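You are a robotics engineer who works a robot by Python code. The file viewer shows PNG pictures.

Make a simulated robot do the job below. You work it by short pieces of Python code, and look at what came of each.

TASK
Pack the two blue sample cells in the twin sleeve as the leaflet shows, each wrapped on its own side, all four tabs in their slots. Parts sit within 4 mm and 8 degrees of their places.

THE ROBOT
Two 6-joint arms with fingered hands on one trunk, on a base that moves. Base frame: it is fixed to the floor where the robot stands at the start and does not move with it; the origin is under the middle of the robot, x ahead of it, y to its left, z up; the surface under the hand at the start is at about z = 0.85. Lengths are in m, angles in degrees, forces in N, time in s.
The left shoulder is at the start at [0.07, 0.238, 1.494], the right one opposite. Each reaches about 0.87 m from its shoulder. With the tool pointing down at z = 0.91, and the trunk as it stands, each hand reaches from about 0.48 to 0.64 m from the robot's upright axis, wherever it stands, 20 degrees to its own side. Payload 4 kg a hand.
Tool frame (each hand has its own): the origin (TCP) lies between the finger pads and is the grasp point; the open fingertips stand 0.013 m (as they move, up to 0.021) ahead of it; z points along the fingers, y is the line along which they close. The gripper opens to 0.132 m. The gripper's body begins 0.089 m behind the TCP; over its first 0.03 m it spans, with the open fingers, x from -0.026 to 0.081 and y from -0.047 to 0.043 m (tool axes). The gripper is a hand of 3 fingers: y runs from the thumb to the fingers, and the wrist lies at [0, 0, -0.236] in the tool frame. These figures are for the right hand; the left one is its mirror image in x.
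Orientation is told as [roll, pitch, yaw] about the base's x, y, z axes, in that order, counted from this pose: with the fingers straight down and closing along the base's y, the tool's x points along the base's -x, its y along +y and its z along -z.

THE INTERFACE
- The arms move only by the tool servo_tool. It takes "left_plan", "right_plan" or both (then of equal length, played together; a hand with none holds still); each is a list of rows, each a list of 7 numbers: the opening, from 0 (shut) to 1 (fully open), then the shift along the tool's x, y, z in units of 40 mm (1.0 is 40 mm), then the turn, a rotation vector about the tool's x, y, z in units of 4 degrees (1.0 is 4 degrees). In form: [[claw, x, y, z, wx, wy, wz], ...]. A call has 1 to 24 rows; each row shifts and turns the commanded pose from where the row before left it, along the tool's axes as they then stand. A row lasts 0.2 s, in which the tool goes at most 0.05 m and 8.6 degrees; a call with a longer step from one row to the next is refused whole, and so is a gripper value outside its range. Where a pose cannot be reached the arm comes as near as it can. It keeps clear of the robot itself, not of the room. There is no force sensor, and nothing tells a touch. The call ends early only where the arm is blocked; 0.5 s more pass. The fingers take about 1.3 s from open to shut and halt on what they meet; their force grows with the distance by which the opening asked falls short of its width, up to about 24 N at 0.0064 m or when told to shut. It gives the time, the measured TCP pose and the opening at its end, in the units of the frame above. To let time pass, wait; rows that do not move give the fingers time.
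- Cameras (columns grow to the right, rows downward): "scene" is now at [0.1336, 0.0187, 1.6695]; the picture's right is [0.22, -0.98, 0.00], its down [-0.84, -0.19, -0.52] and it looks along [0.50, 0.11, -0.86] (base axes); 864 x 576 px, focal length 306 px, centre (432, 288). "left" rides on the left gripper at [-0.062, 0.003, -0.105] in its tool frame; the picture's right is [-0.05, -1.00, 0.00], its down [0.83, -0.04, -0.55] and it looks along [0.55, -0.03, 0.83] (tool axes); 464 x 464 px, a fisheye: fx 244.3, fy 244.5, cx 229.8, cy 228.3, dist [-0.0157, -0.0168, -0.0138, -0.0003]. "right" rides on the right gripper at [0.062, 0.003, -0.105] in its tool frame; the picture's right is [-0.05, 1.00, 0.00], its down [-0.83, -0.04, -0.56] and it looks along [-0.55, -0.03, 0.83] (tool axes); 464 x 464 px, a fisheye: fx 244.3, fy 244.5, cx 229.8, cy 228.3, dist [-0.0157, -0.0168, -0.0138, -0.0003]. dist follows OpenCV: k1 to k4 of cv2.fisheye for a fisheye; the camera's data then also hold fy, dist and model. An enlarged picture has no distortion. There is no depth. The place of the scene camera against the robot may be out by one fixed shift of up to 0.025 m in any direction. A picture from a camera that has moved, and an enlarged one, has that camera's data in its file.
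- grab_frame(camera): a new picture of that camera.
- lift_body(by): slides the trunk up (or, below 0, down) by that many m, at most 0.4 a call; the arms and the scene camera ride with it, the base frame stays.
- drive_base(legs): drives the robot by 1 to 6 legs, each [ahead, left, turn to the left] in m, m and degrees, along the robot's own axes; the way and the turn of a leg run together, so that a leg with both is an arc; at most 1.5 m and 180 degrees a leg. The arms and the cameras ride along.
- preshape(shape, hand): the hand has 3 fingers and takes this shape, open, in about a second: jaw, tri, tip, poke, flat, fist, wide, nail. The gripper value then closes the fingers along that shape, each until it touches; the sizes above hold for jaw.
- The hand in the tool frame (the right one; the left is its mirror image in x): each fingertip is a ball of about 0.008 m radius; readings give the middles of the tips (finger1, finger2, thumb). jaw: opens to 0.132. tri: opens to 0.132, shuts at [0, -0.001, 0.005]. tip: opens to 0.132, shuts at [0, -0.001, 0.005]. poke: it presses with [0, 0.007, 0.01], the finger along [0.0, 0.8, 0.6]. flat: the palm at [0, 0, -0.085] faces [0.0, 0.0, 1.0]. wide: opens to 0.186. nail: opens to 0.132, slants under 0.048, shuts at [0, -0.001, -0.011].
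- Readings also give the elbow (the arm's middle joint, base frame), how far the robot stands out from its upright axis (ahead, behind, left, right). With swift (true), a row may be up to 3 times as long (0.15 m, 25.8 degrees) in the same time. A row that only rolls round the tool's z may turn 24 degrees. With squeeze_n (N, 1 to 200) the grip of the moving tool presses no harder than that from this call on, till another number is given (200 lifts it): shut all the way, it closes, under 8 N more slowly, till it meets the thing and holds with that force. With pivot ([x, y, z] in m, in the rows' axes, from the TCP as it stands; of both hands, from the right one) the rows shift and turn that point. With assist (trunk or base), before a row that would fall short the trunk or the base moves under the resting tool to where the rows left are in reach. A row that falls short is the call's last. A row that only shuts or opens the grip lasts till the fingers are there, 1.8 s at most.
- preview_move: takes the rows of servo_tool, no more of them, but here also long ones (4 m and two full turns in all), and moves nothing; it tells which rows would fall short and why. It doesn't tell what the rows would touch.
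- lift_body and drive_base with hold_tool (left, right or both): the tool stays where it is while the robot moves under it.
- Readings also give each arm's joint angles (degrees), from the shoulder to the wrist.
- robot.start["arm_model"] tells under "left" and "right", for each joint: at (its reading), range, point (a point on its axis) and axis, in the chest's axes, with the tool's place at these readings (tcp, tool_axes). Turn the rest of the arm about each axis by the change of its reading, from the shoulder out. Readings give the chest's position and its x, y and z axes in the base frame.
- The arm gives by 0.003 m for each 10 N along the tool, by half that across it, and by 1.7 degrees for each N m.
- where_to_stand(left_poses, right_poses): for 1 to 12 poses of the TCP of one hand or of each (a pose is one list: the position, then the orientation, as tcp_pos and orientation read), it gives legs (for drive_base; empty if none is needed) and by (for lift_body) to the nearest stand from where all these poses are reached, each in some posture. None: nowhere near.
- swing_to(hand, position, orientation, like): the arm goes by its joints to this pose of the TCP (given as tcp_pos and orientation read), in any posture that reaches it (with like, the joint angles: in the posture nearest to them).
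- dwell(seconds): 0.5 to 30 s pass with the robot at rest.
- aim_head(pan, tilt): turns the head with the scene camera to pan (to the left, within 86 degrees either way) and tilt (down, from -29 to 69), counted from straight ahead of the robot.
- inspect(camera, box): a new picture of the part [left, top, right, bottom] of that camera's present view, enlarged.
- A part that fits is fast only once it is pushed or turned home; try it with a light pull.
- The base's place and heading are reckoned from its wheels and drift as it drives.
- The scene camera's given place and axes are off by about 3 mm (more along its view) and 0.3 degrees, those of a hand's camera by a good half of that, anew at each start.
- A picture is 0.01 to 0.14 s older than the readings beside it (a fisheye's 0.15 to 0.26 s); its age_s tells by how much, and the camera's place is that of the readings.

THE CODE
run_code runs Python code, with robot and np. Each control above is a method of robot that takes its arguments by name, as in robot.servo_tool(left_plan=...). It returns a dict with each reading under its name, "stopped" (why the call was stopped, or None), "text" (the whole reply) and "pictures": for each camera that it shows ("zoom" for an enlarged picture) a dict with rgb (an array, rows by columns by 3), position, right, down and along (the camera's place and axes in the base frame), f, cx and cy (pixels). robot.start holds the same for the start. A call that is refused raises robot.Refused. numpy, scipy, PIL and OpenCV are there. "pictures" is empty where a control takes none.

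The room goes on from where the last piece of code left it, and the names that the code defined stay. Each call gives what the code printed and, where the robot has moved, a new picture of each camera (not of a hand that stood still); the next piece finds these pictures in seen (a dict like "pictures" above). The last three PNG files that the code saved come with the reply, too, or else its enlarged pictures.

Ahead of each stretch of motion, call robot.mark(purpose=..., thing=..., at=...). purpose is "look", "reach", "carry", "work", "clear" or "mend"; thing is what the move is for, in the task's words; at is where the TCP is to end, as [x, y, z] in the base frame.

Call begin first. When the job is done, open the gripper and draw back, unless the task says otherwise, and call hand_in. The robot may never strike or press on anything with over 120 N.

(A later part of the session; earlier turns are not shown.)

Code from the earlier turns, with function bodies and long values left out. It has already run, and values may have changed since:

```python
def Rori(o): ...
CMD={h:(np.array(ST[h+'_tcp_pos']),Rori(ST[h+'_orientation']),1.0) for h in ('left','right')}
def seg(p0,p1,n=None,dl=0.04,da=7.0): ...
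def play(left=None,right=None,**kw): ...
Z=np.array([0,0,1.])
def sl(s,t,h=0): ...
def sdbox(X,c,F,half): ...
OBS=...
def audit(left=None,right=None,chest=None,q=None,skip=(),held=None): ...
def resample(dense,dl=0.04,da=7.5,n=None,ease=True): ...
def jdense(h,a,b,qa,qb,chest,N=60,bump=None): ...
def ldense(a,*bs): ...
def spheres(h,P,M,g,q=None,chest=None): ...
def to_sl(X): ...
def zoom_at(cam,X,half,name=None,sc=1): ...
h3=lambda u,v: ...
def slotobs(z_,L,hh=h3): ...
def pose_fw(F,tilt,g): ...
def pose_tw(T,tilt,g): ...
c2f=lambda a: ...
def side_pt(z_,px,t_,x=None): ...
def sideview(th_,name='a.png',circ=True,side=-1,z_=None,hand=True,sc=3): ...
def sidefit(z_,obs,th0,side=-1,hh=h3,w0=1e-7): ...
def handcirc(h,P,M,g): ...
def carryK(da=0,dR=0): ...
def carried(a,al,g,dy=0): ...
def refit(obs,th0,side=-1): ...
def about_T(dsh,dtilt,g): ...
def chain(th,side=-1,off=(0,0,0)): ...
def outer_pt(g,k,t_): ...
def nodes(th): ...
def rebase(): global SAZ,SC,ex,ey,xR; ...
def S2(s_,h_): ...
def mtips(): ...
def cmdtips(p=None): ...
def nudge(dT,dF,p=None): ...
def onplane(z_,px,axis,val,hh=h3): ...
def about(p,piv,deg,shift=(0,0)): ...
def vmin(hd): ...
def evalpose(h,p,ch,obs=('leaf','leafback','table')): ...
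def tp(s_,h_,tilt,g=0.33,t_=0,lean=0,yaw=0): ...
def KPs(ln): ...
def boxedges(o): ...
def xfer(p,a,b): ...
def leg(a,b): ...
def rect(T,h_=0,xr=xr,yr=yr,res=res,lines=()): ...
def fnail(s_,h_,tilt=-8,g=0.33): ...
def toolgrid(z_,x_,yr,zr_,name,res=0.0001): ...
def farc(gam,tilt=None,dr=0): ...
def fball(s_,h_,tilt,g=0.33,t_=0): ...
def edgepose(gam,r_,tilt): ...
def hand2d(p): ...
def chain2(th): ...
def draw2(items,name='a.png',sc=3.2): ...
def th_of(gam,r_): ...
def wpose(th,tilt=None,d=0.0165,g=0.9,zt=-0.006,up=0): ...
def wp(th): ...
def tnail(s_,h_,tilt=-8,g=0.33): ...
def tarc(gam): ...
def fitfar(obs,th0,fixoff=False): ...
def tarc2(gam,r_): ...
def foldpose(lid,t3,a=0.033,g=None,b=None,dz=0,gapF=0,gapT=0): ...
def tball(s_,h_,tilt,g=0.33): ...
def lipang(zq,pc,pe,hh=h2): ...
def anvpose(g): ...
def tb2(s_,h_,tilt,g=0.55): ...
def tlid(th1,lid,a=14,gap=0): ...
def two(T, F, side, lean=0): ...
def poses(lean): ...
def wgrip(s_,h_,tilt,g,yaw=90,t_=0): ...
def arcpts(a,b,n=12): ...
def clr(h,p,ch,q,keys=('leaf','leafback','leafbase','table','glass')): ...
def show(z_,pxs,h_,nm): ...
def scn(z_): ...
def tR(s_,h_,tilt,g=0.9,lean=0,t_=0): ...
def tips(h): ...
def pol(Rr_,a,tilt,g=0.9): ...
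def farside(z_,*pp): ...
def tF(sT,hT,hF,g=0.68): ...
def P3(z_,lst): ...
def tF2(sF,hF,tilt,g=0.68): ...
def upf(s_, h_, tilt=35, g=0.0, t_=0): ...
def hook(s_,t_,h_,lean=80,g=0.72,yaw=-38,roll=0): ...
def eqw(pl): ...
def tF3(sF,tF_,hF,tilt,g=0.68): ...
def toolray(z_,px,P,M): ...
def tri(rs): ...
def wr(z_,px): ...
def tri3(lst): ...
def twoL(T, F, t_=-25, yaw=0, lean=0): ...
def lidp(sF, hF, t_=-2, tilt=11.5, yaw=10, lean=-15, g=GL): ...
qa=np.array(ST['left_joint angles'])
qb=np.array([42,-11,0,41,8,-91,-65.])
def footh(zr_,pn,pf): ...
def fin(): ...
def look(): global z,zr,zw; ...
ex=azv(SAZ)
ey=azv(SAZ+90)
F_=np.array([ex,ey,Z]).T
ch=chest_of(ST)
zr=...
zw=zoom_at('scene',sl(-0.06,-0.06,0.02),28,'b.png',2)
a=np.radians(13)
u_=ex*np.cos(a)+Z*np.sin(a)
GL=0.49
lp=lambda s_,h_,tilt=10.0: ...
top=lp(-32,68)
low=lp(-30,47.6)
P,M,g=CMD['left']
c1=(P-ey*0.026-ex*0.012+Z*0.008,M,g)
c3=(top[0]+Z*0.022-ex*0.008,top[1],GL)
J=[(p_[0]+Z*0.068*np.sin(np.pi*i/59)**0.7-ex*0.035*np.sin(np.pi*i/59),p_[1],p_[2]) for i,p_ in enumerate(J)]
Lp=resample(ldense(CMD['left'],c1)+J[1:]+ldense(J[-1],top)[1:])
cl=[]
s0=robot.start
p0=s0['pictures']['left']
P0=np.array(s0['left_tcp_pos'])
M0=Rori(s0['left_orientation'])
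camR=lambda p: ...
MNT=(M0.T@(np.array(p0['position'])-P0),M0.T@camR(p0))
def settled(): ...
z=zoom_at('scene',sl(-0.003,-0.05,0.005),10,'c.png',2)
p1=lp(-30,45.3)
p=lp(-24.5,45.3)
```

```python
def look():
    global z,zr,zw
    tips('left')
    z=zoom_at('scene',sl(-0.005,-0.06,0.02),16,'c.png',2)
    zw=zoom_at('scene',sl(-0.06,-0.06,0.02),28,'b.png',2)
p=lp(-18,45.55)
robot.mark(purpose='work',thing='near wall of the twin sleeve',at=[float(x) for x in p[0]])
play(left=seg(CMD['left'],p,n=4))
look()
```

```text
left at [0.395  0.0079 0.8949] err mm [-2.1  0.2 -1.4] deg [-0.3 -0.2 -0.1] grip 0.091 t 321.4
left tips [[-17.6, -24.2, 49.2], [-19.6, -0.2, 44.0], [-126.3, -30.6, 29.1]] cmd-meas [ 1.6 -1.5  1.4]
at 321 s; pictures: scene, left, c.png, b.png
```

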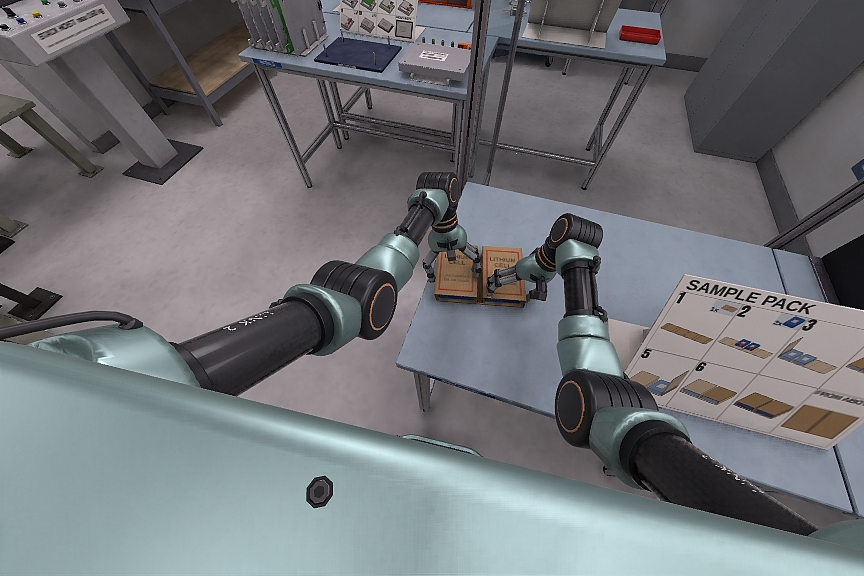

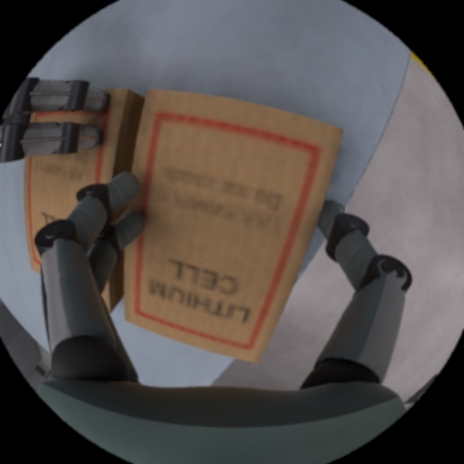

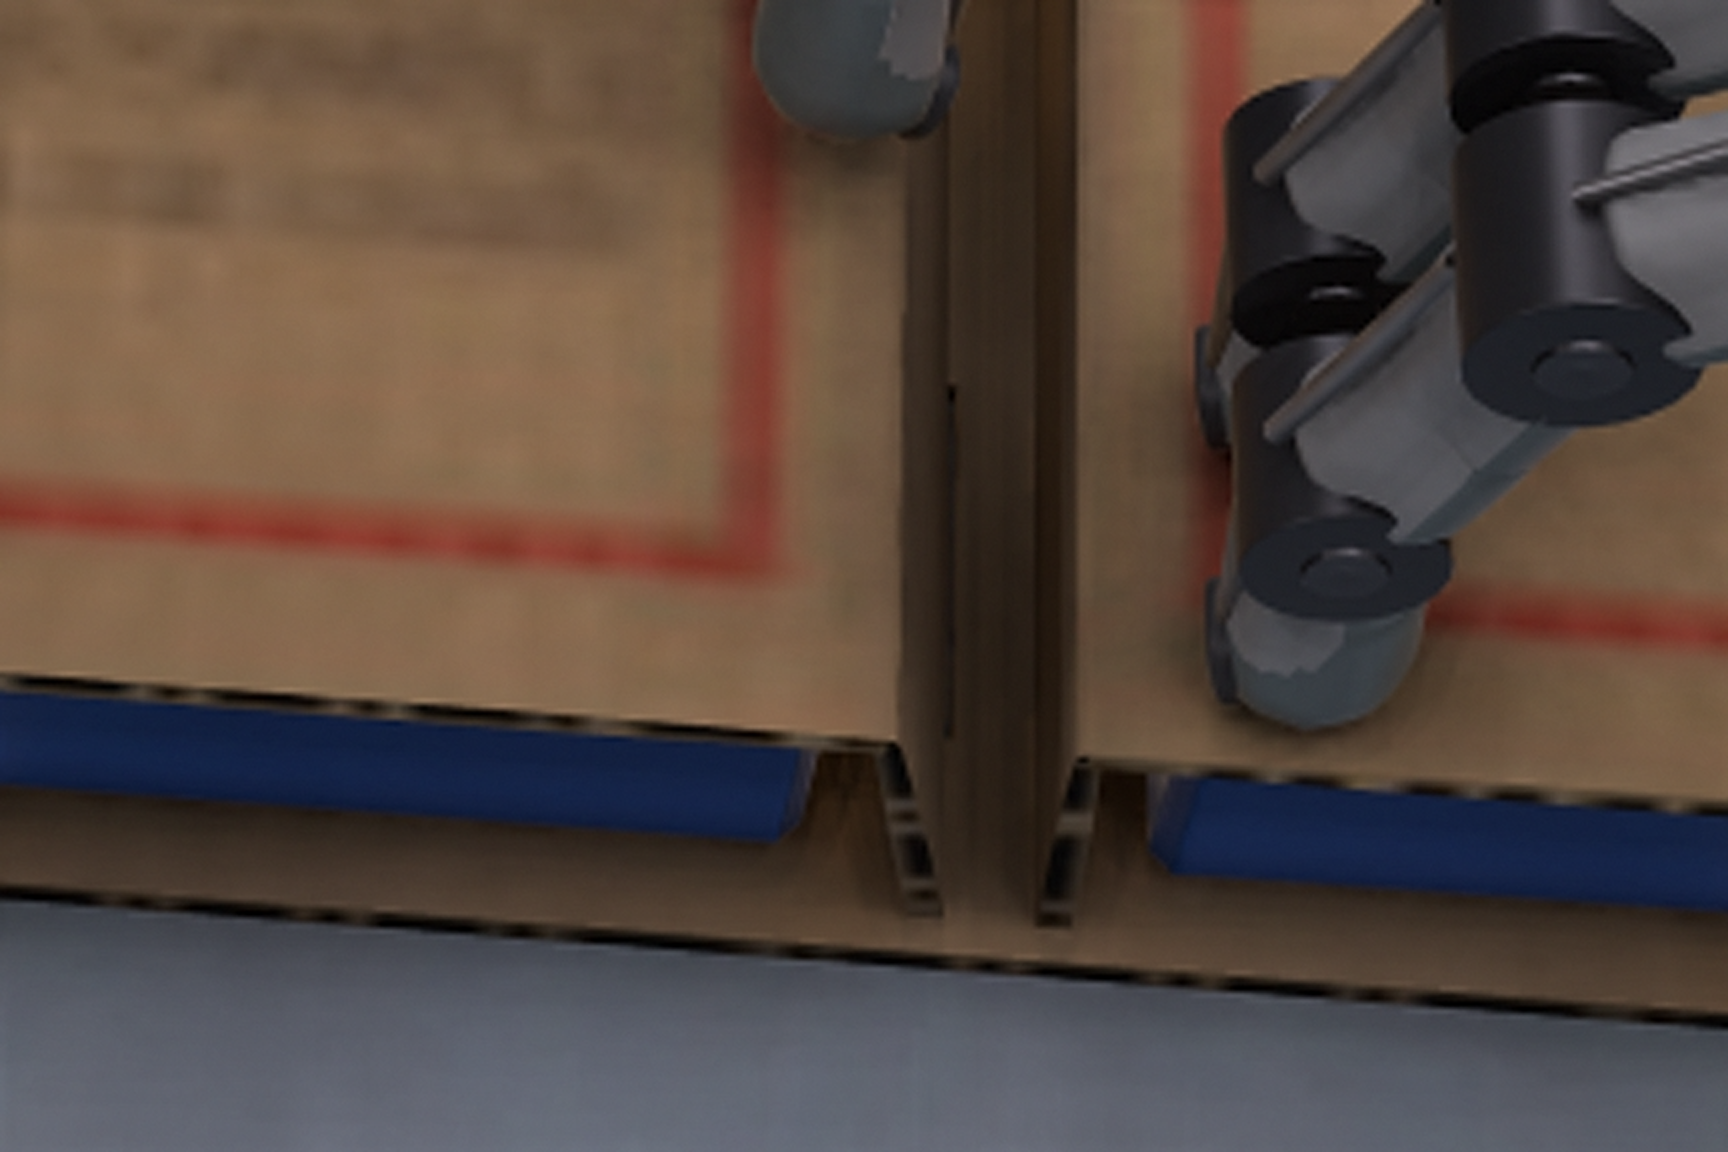

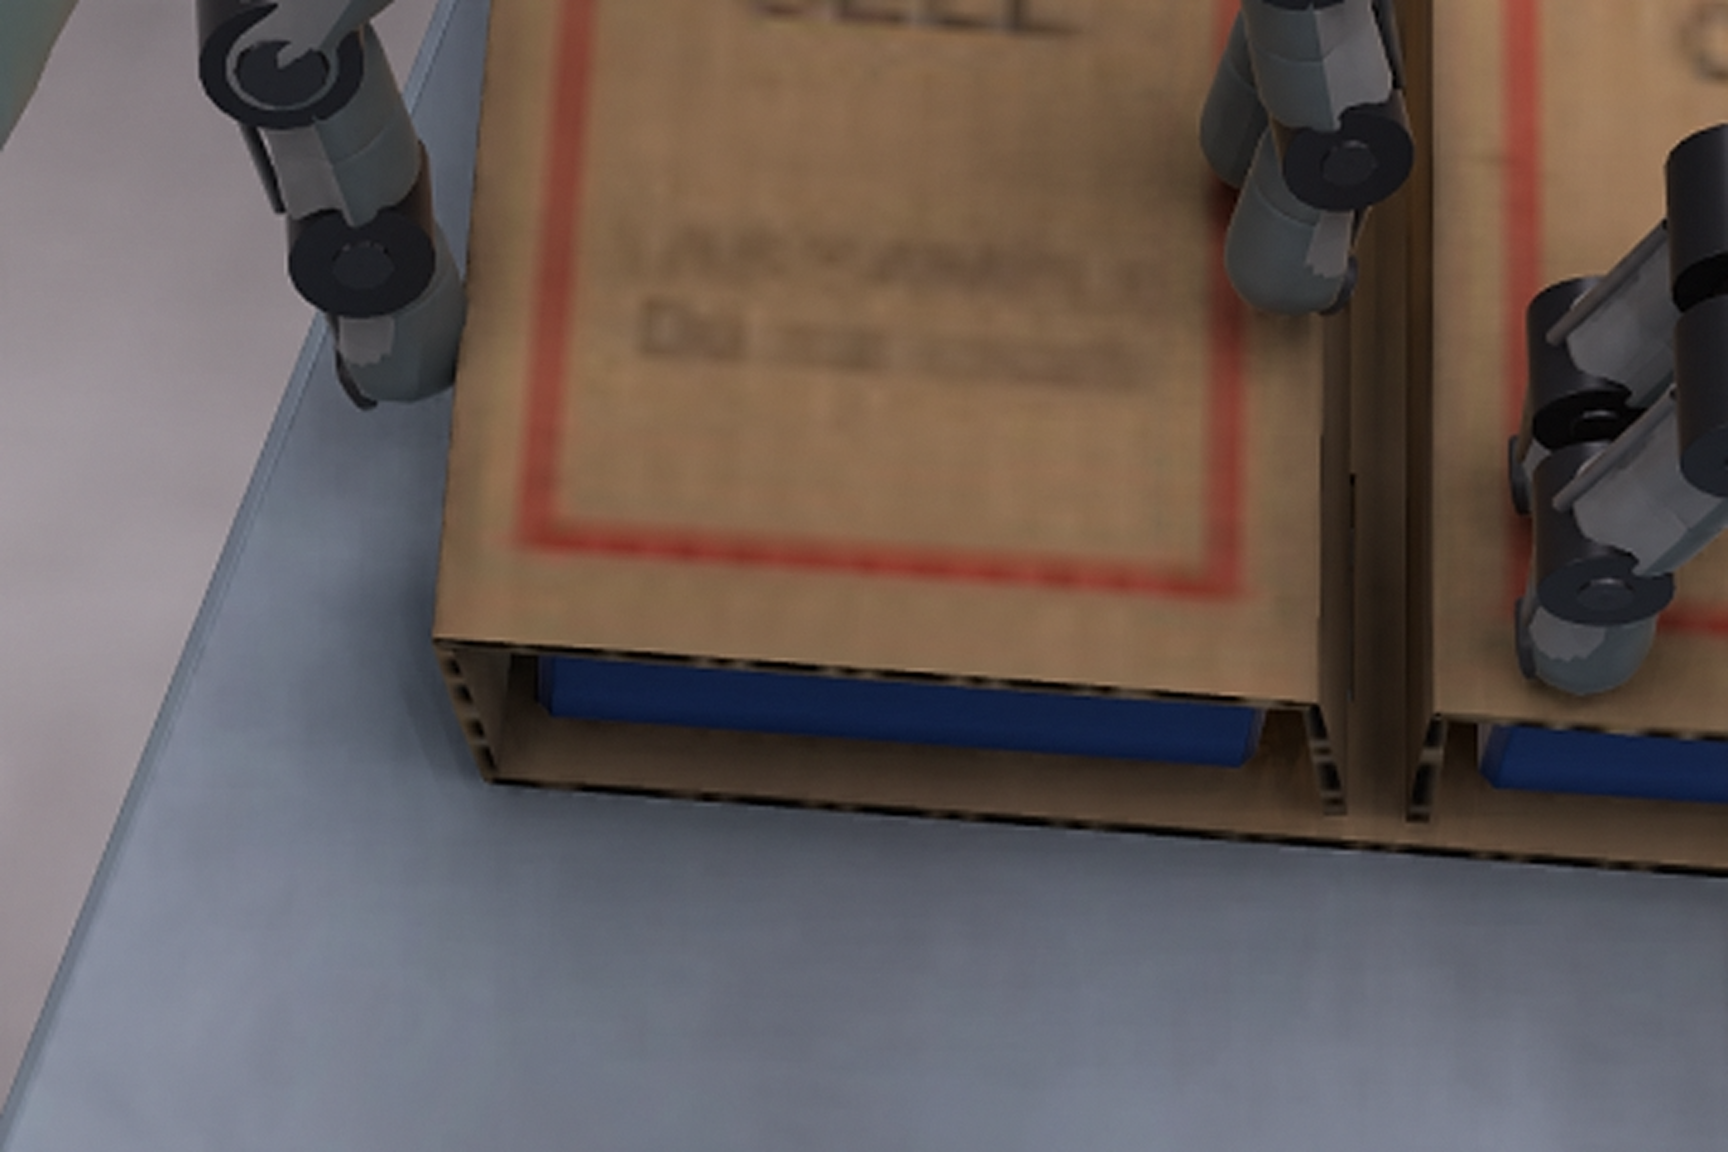

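```python
p=about(CMD['left'],(-120,30),-0.6,(0,0.3))
robot.mark(purpose='work',thing='near wall of the twin sleeve',at=[float(x) for x in p[0]])
play(left=seg(CMD['left'],p,n=2))
look()
```

```text
left at [0.3945 0.0075 0.8951] err mm [-2.5 -0.1 -2.1] deg [-0.5  0.1 -0.1] grip 0.0918 t 322.0
left tips [[-18.3, -24.2, 49.6], [-20.2, -0.2, 44.4], [-125.7, -29.9, 29.0]] cmd-meas [ 2.1 -1.5  2.1]
at 322 s; pictures: scene, c.png, b.png
```

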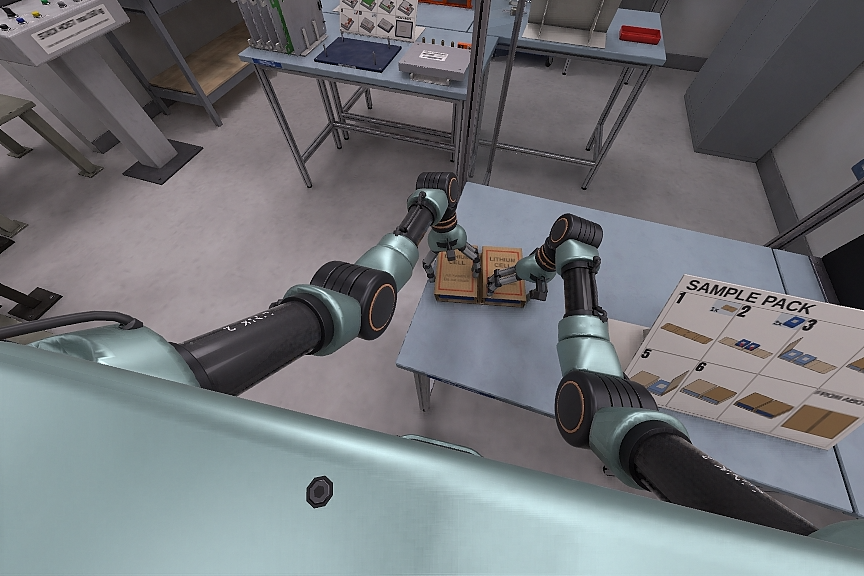

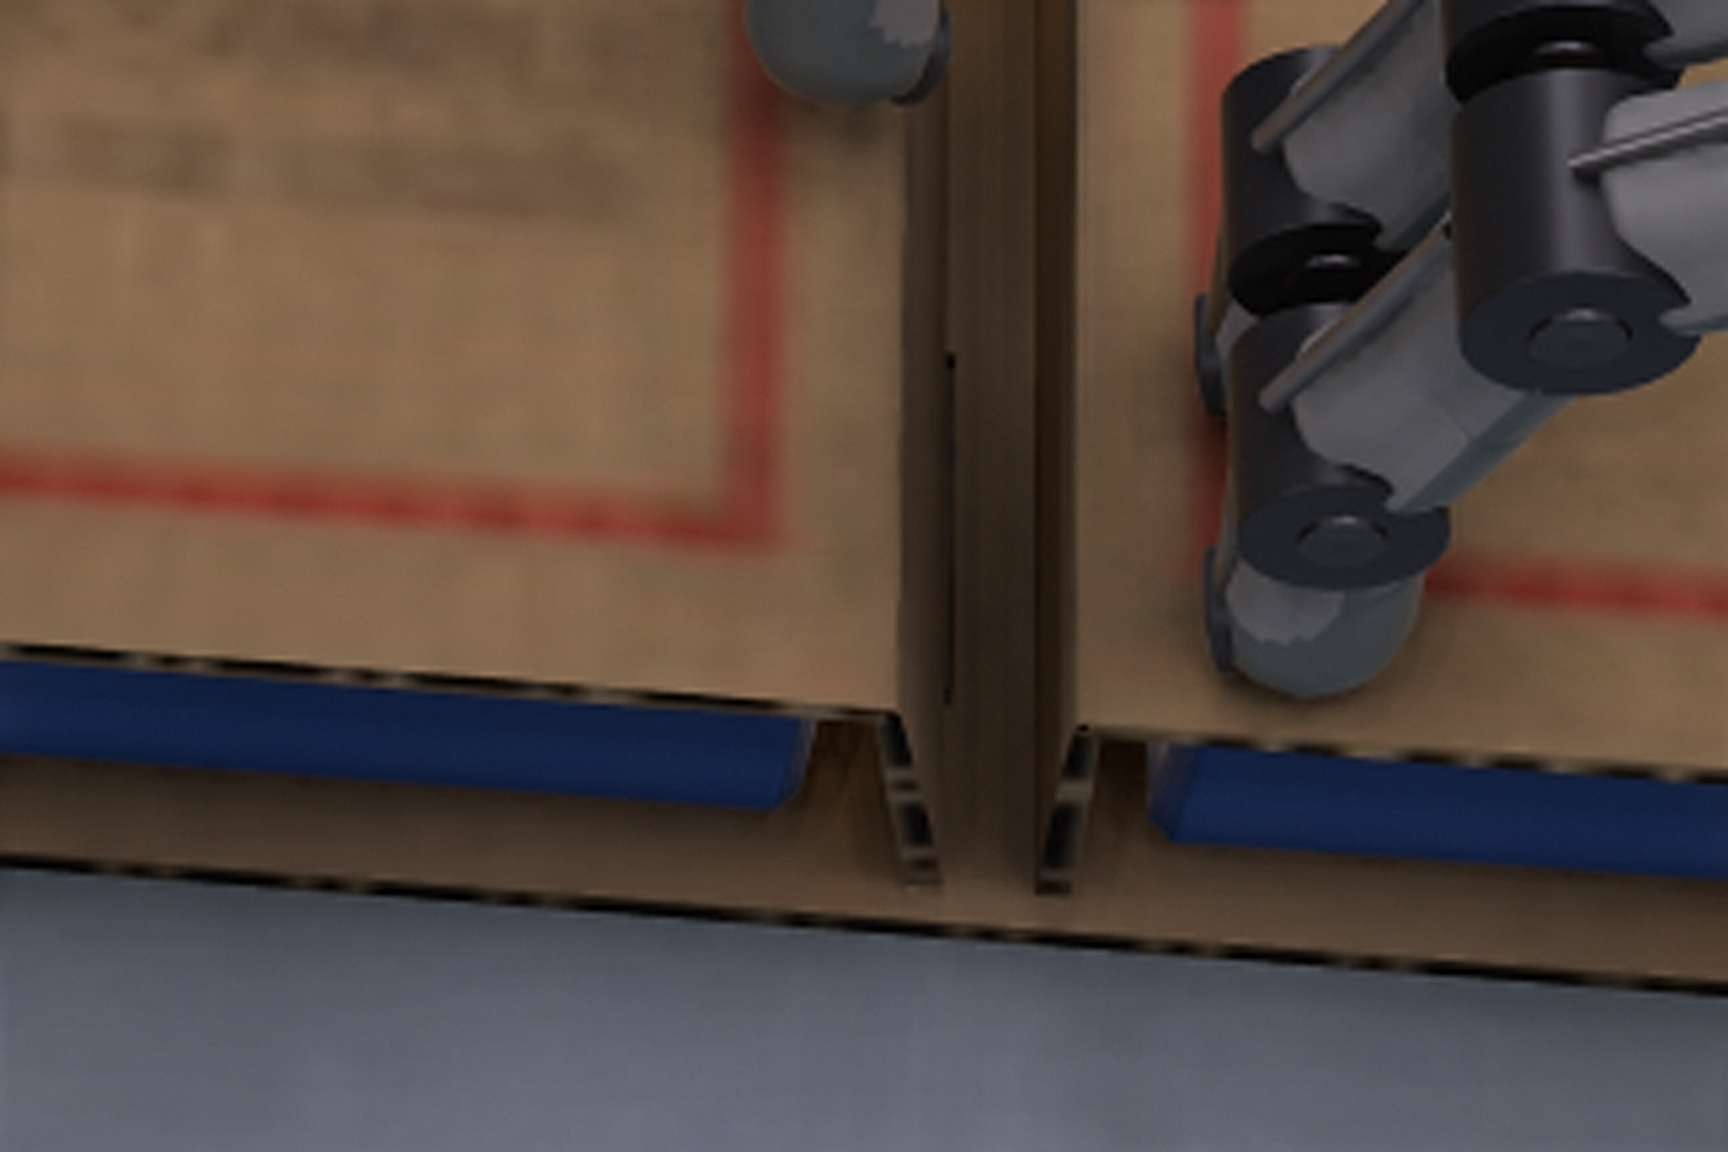

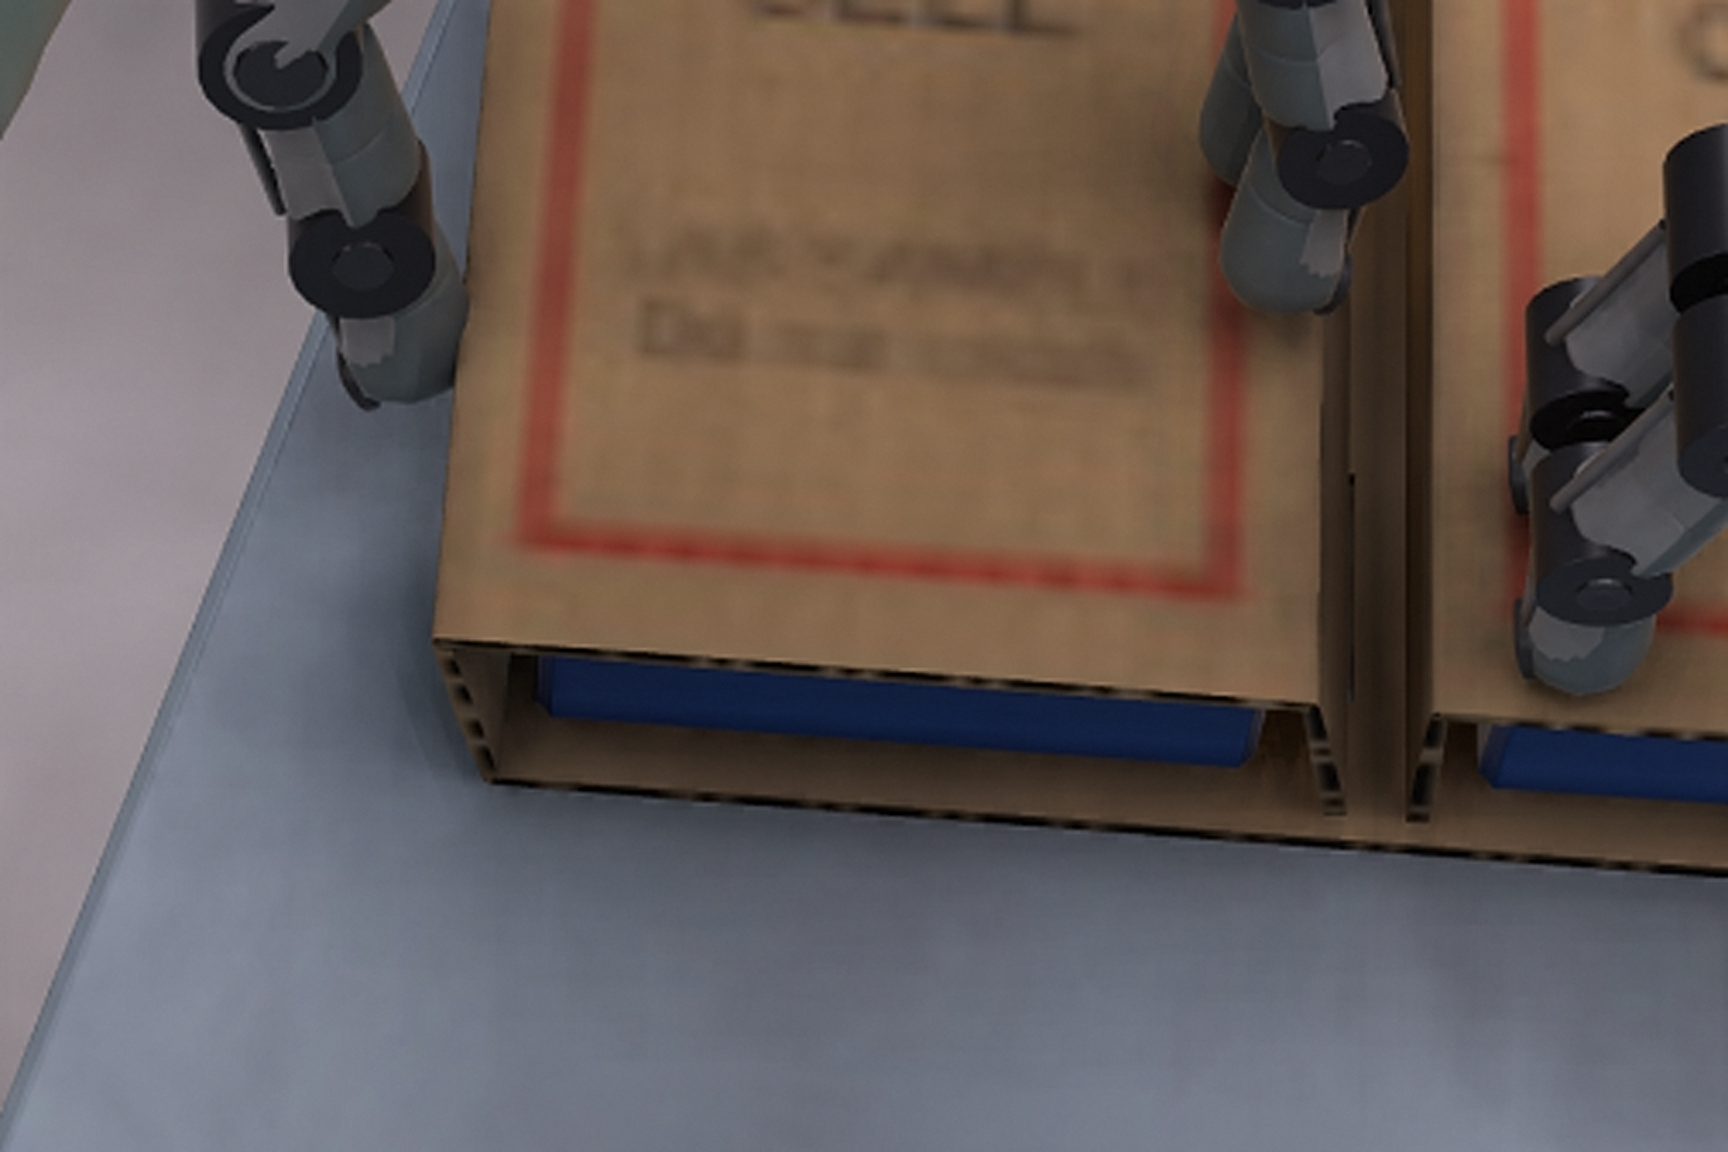

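```python
p=about(CMD['left'],(-120,30),-0.6,(0.3,0.2))
robot.mark(purpose='work',thing='near wall of the twin sleeve',at=[float(x) for x in p[0]])
play(left=seg(CMD['left'],p,n=2))
look()
```

```text
left at [0.3948 0.0055 0.896 ] err mm [-2.3 -2.1 -1.9] deg [-0.5  0.1 -0.3] grip 0.0909 t 322.9
left tips [[-19.3, -26.2, 51.0], [-21.1, -2.2, 45.8], [-126.5, -31.5, 29.4]] cmd-meas [3.2 0.3 1.9]
at 323 s; pictures: scene, c.png, b.png
```

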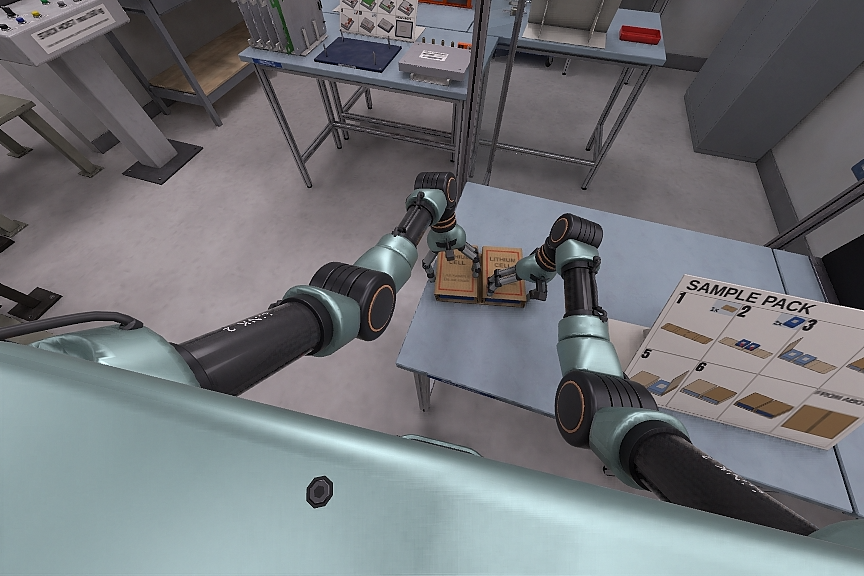

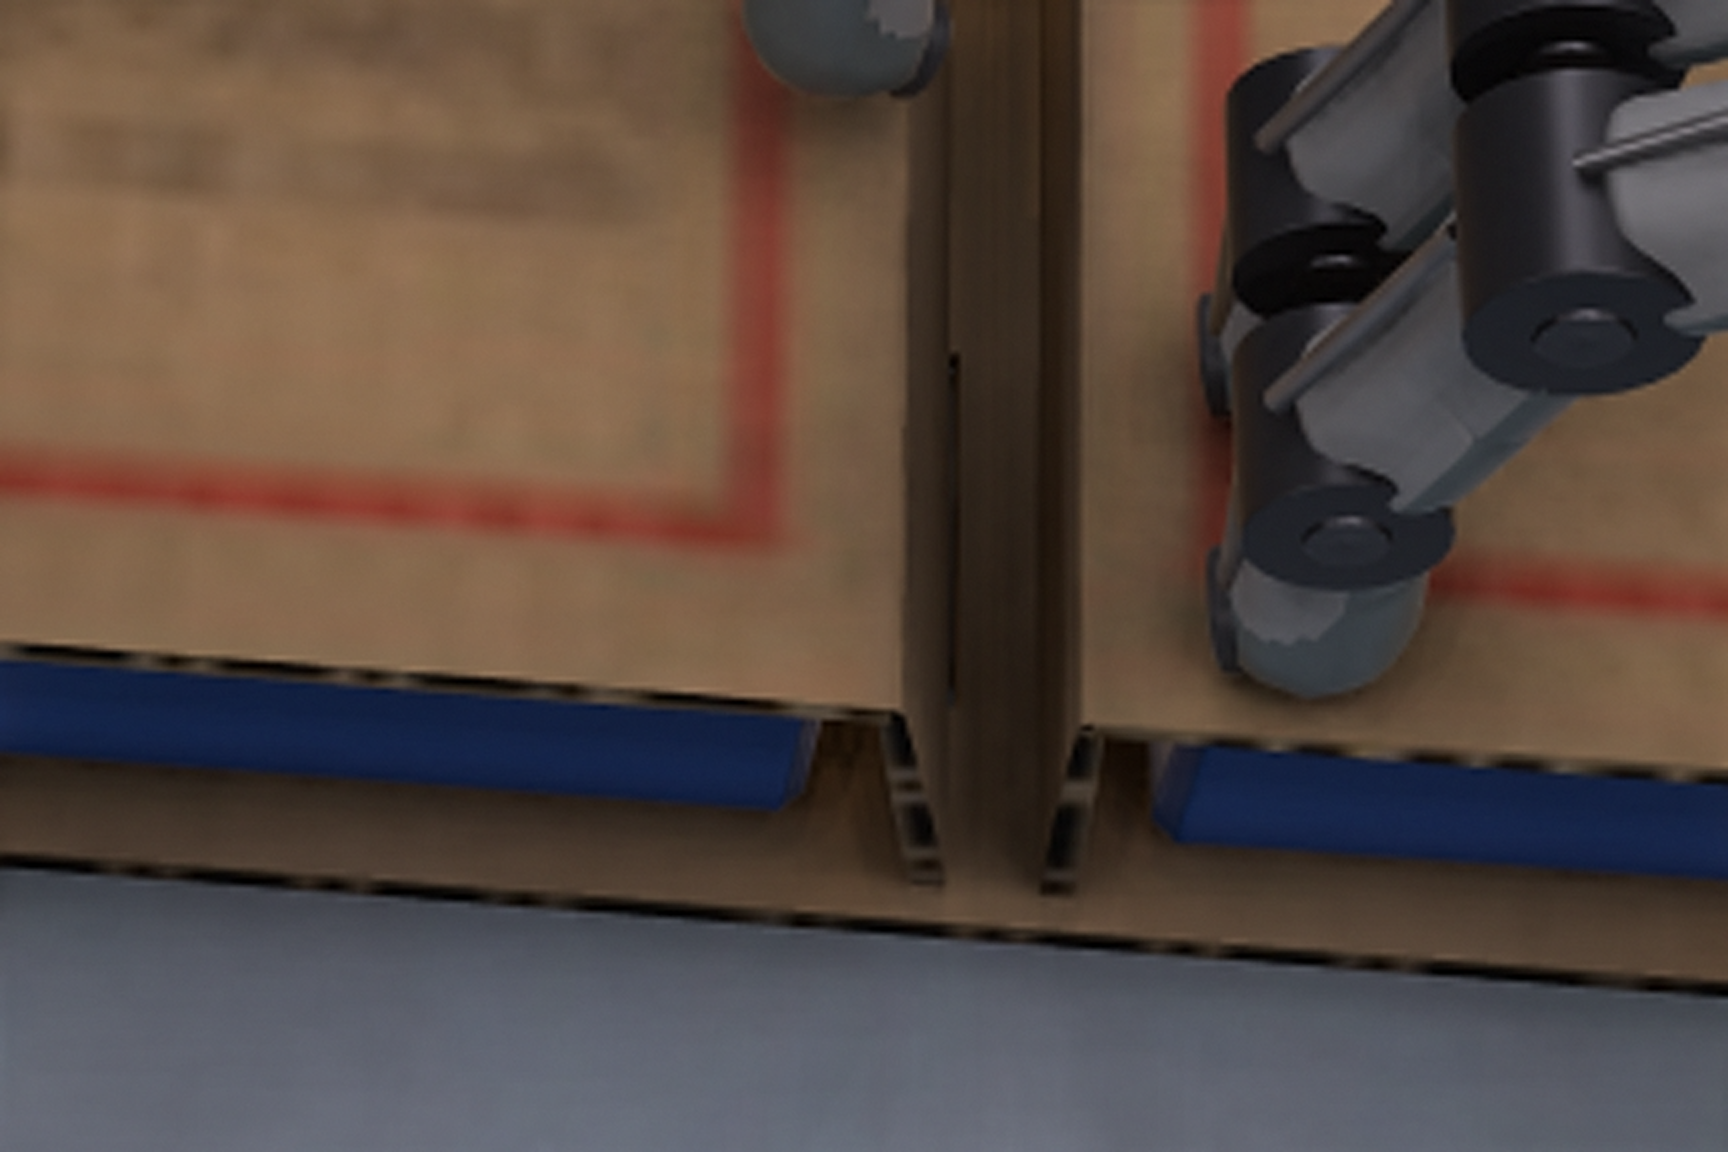

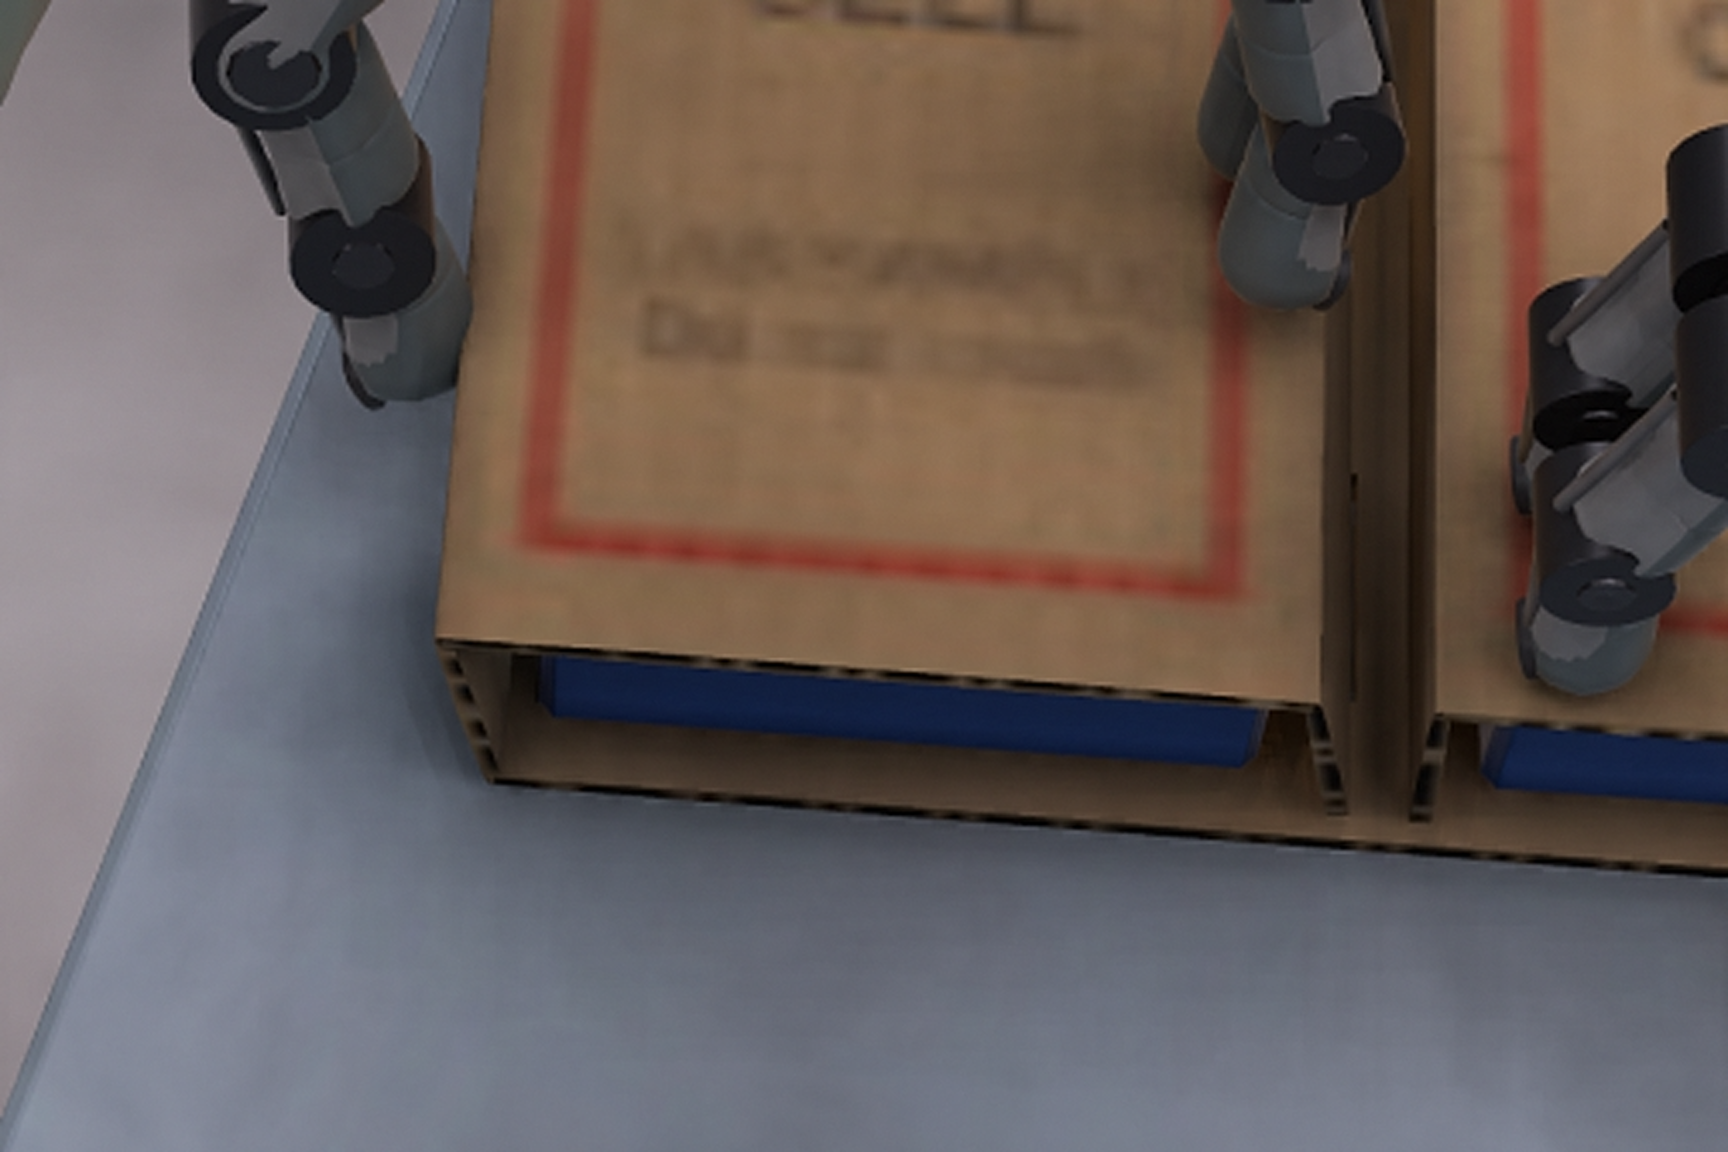

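```python
P,M,g=CMD['left']; p=(P+ex*0.0045,M,g)
robot.mark(purpose='work',thing='near wall of the twin sleeve',at=[float(x) for x in p[0]])
play(left=seg(CMD['left'],p,n=3))
look(); tips('right')
```

```text
left at [0.3956 0.0083 0.8948] err mm [-5.1 -2.1 -3.1] deg [-0.5  0.3 -0.3] grip 0.0913 t 324.0
left tips [[-17.0, -24.5, 49.7], [-18.8, -0.5, 44.5], [-125.7, -31.2, 27.5]] cmd-meas [ 5.3 -1.4  3.1]
right tips [[18.7, -70.7, 42.0], [17.7, -47.1, 40.5], [120.8, -56.7, 10.6]] cmd-meas [-1.4  0.6 -5.9]
at 324 s; pictures: scene, c.png, b.png
```

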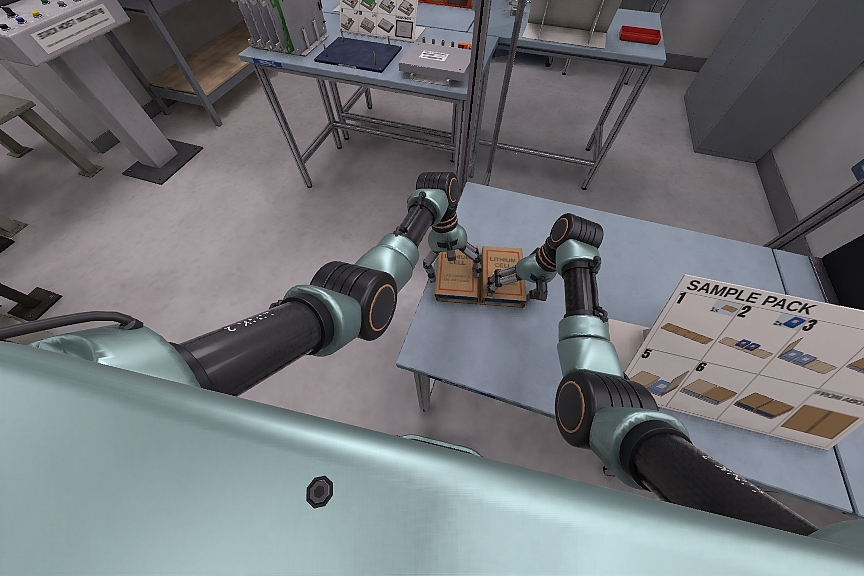

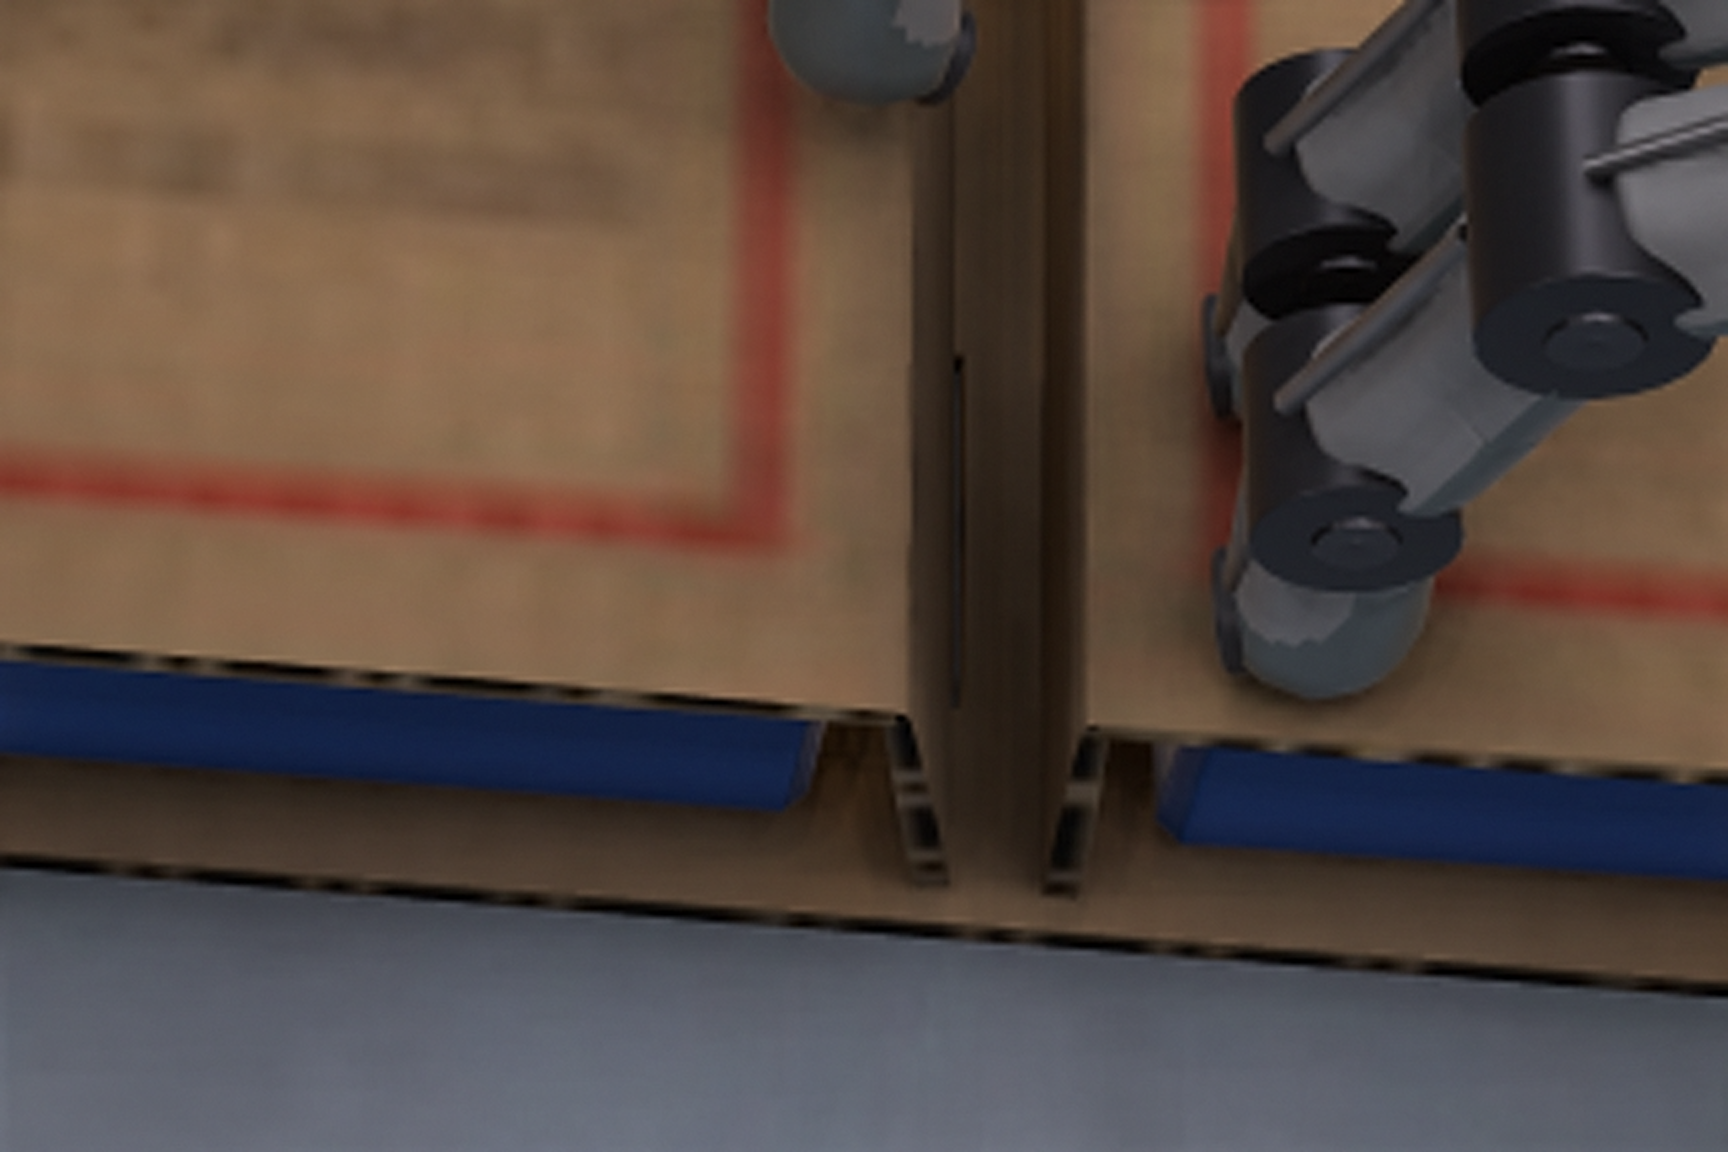

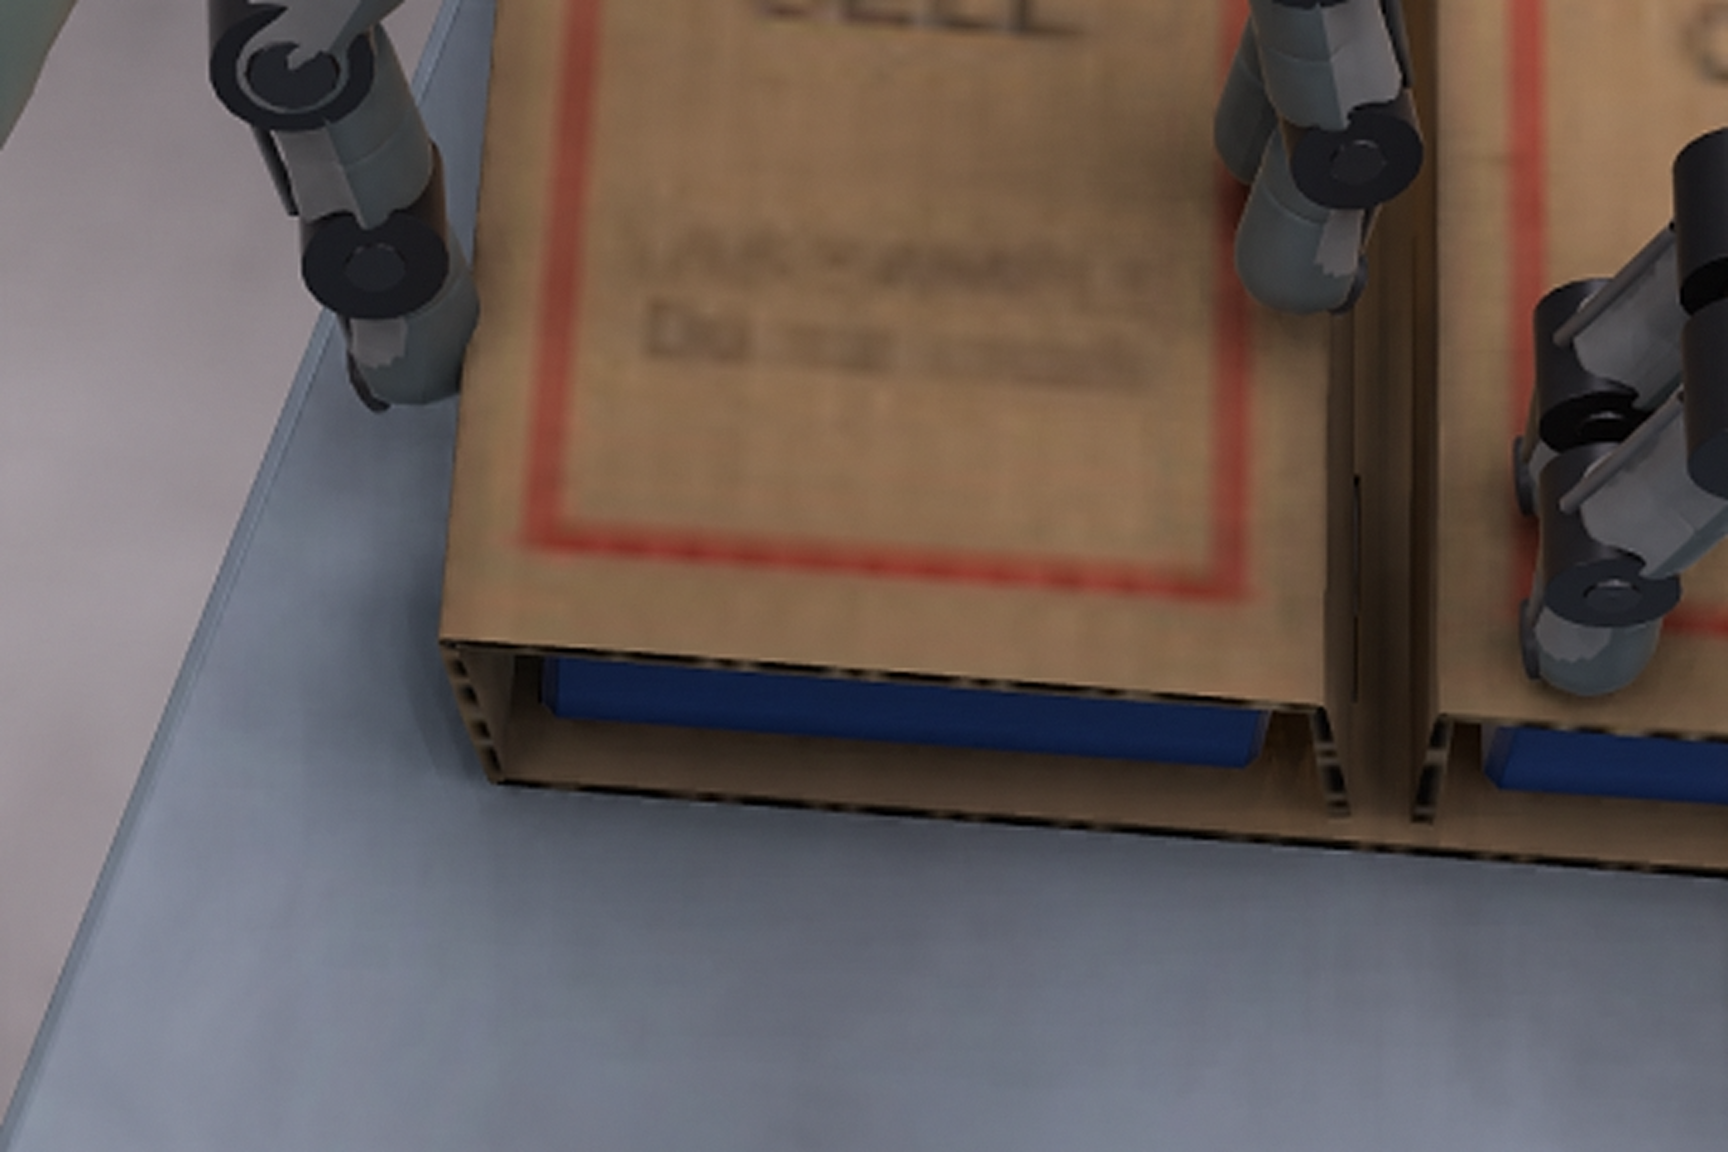

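```python
p=about(CMD['left'],(-120,30),-0.45,(4.0,0))
robot.mark(purpose='work',thing='near wall of the twin sleeve',at=[float(x) for x in p[0]])
play(left=seg(CMD['left'],p,n=3))
look(); tips('right')
```

```text
left at [0.3975 0.0086 0.8966] err mm [-6.3 -4.1 -1.7] deg [-0.7  0.4 -0.5] grip 0.0916 t 325.1
left tips [[-15.3, -25.5, 51.7], [-17.0, -1.5, 46.5], [-124.0, -31.8, 29.7]] cmd-meas [ 7.5 -0.5  1.7]
right tips [[18.5, -70.6, 42.1], [18.3, -46.9, 42.4], [120.7, -56.7, 10.8]] cmd-meas [-1.2  0.5 -6. ]
at 325 s; pictures: scene, c.png, b.png
```

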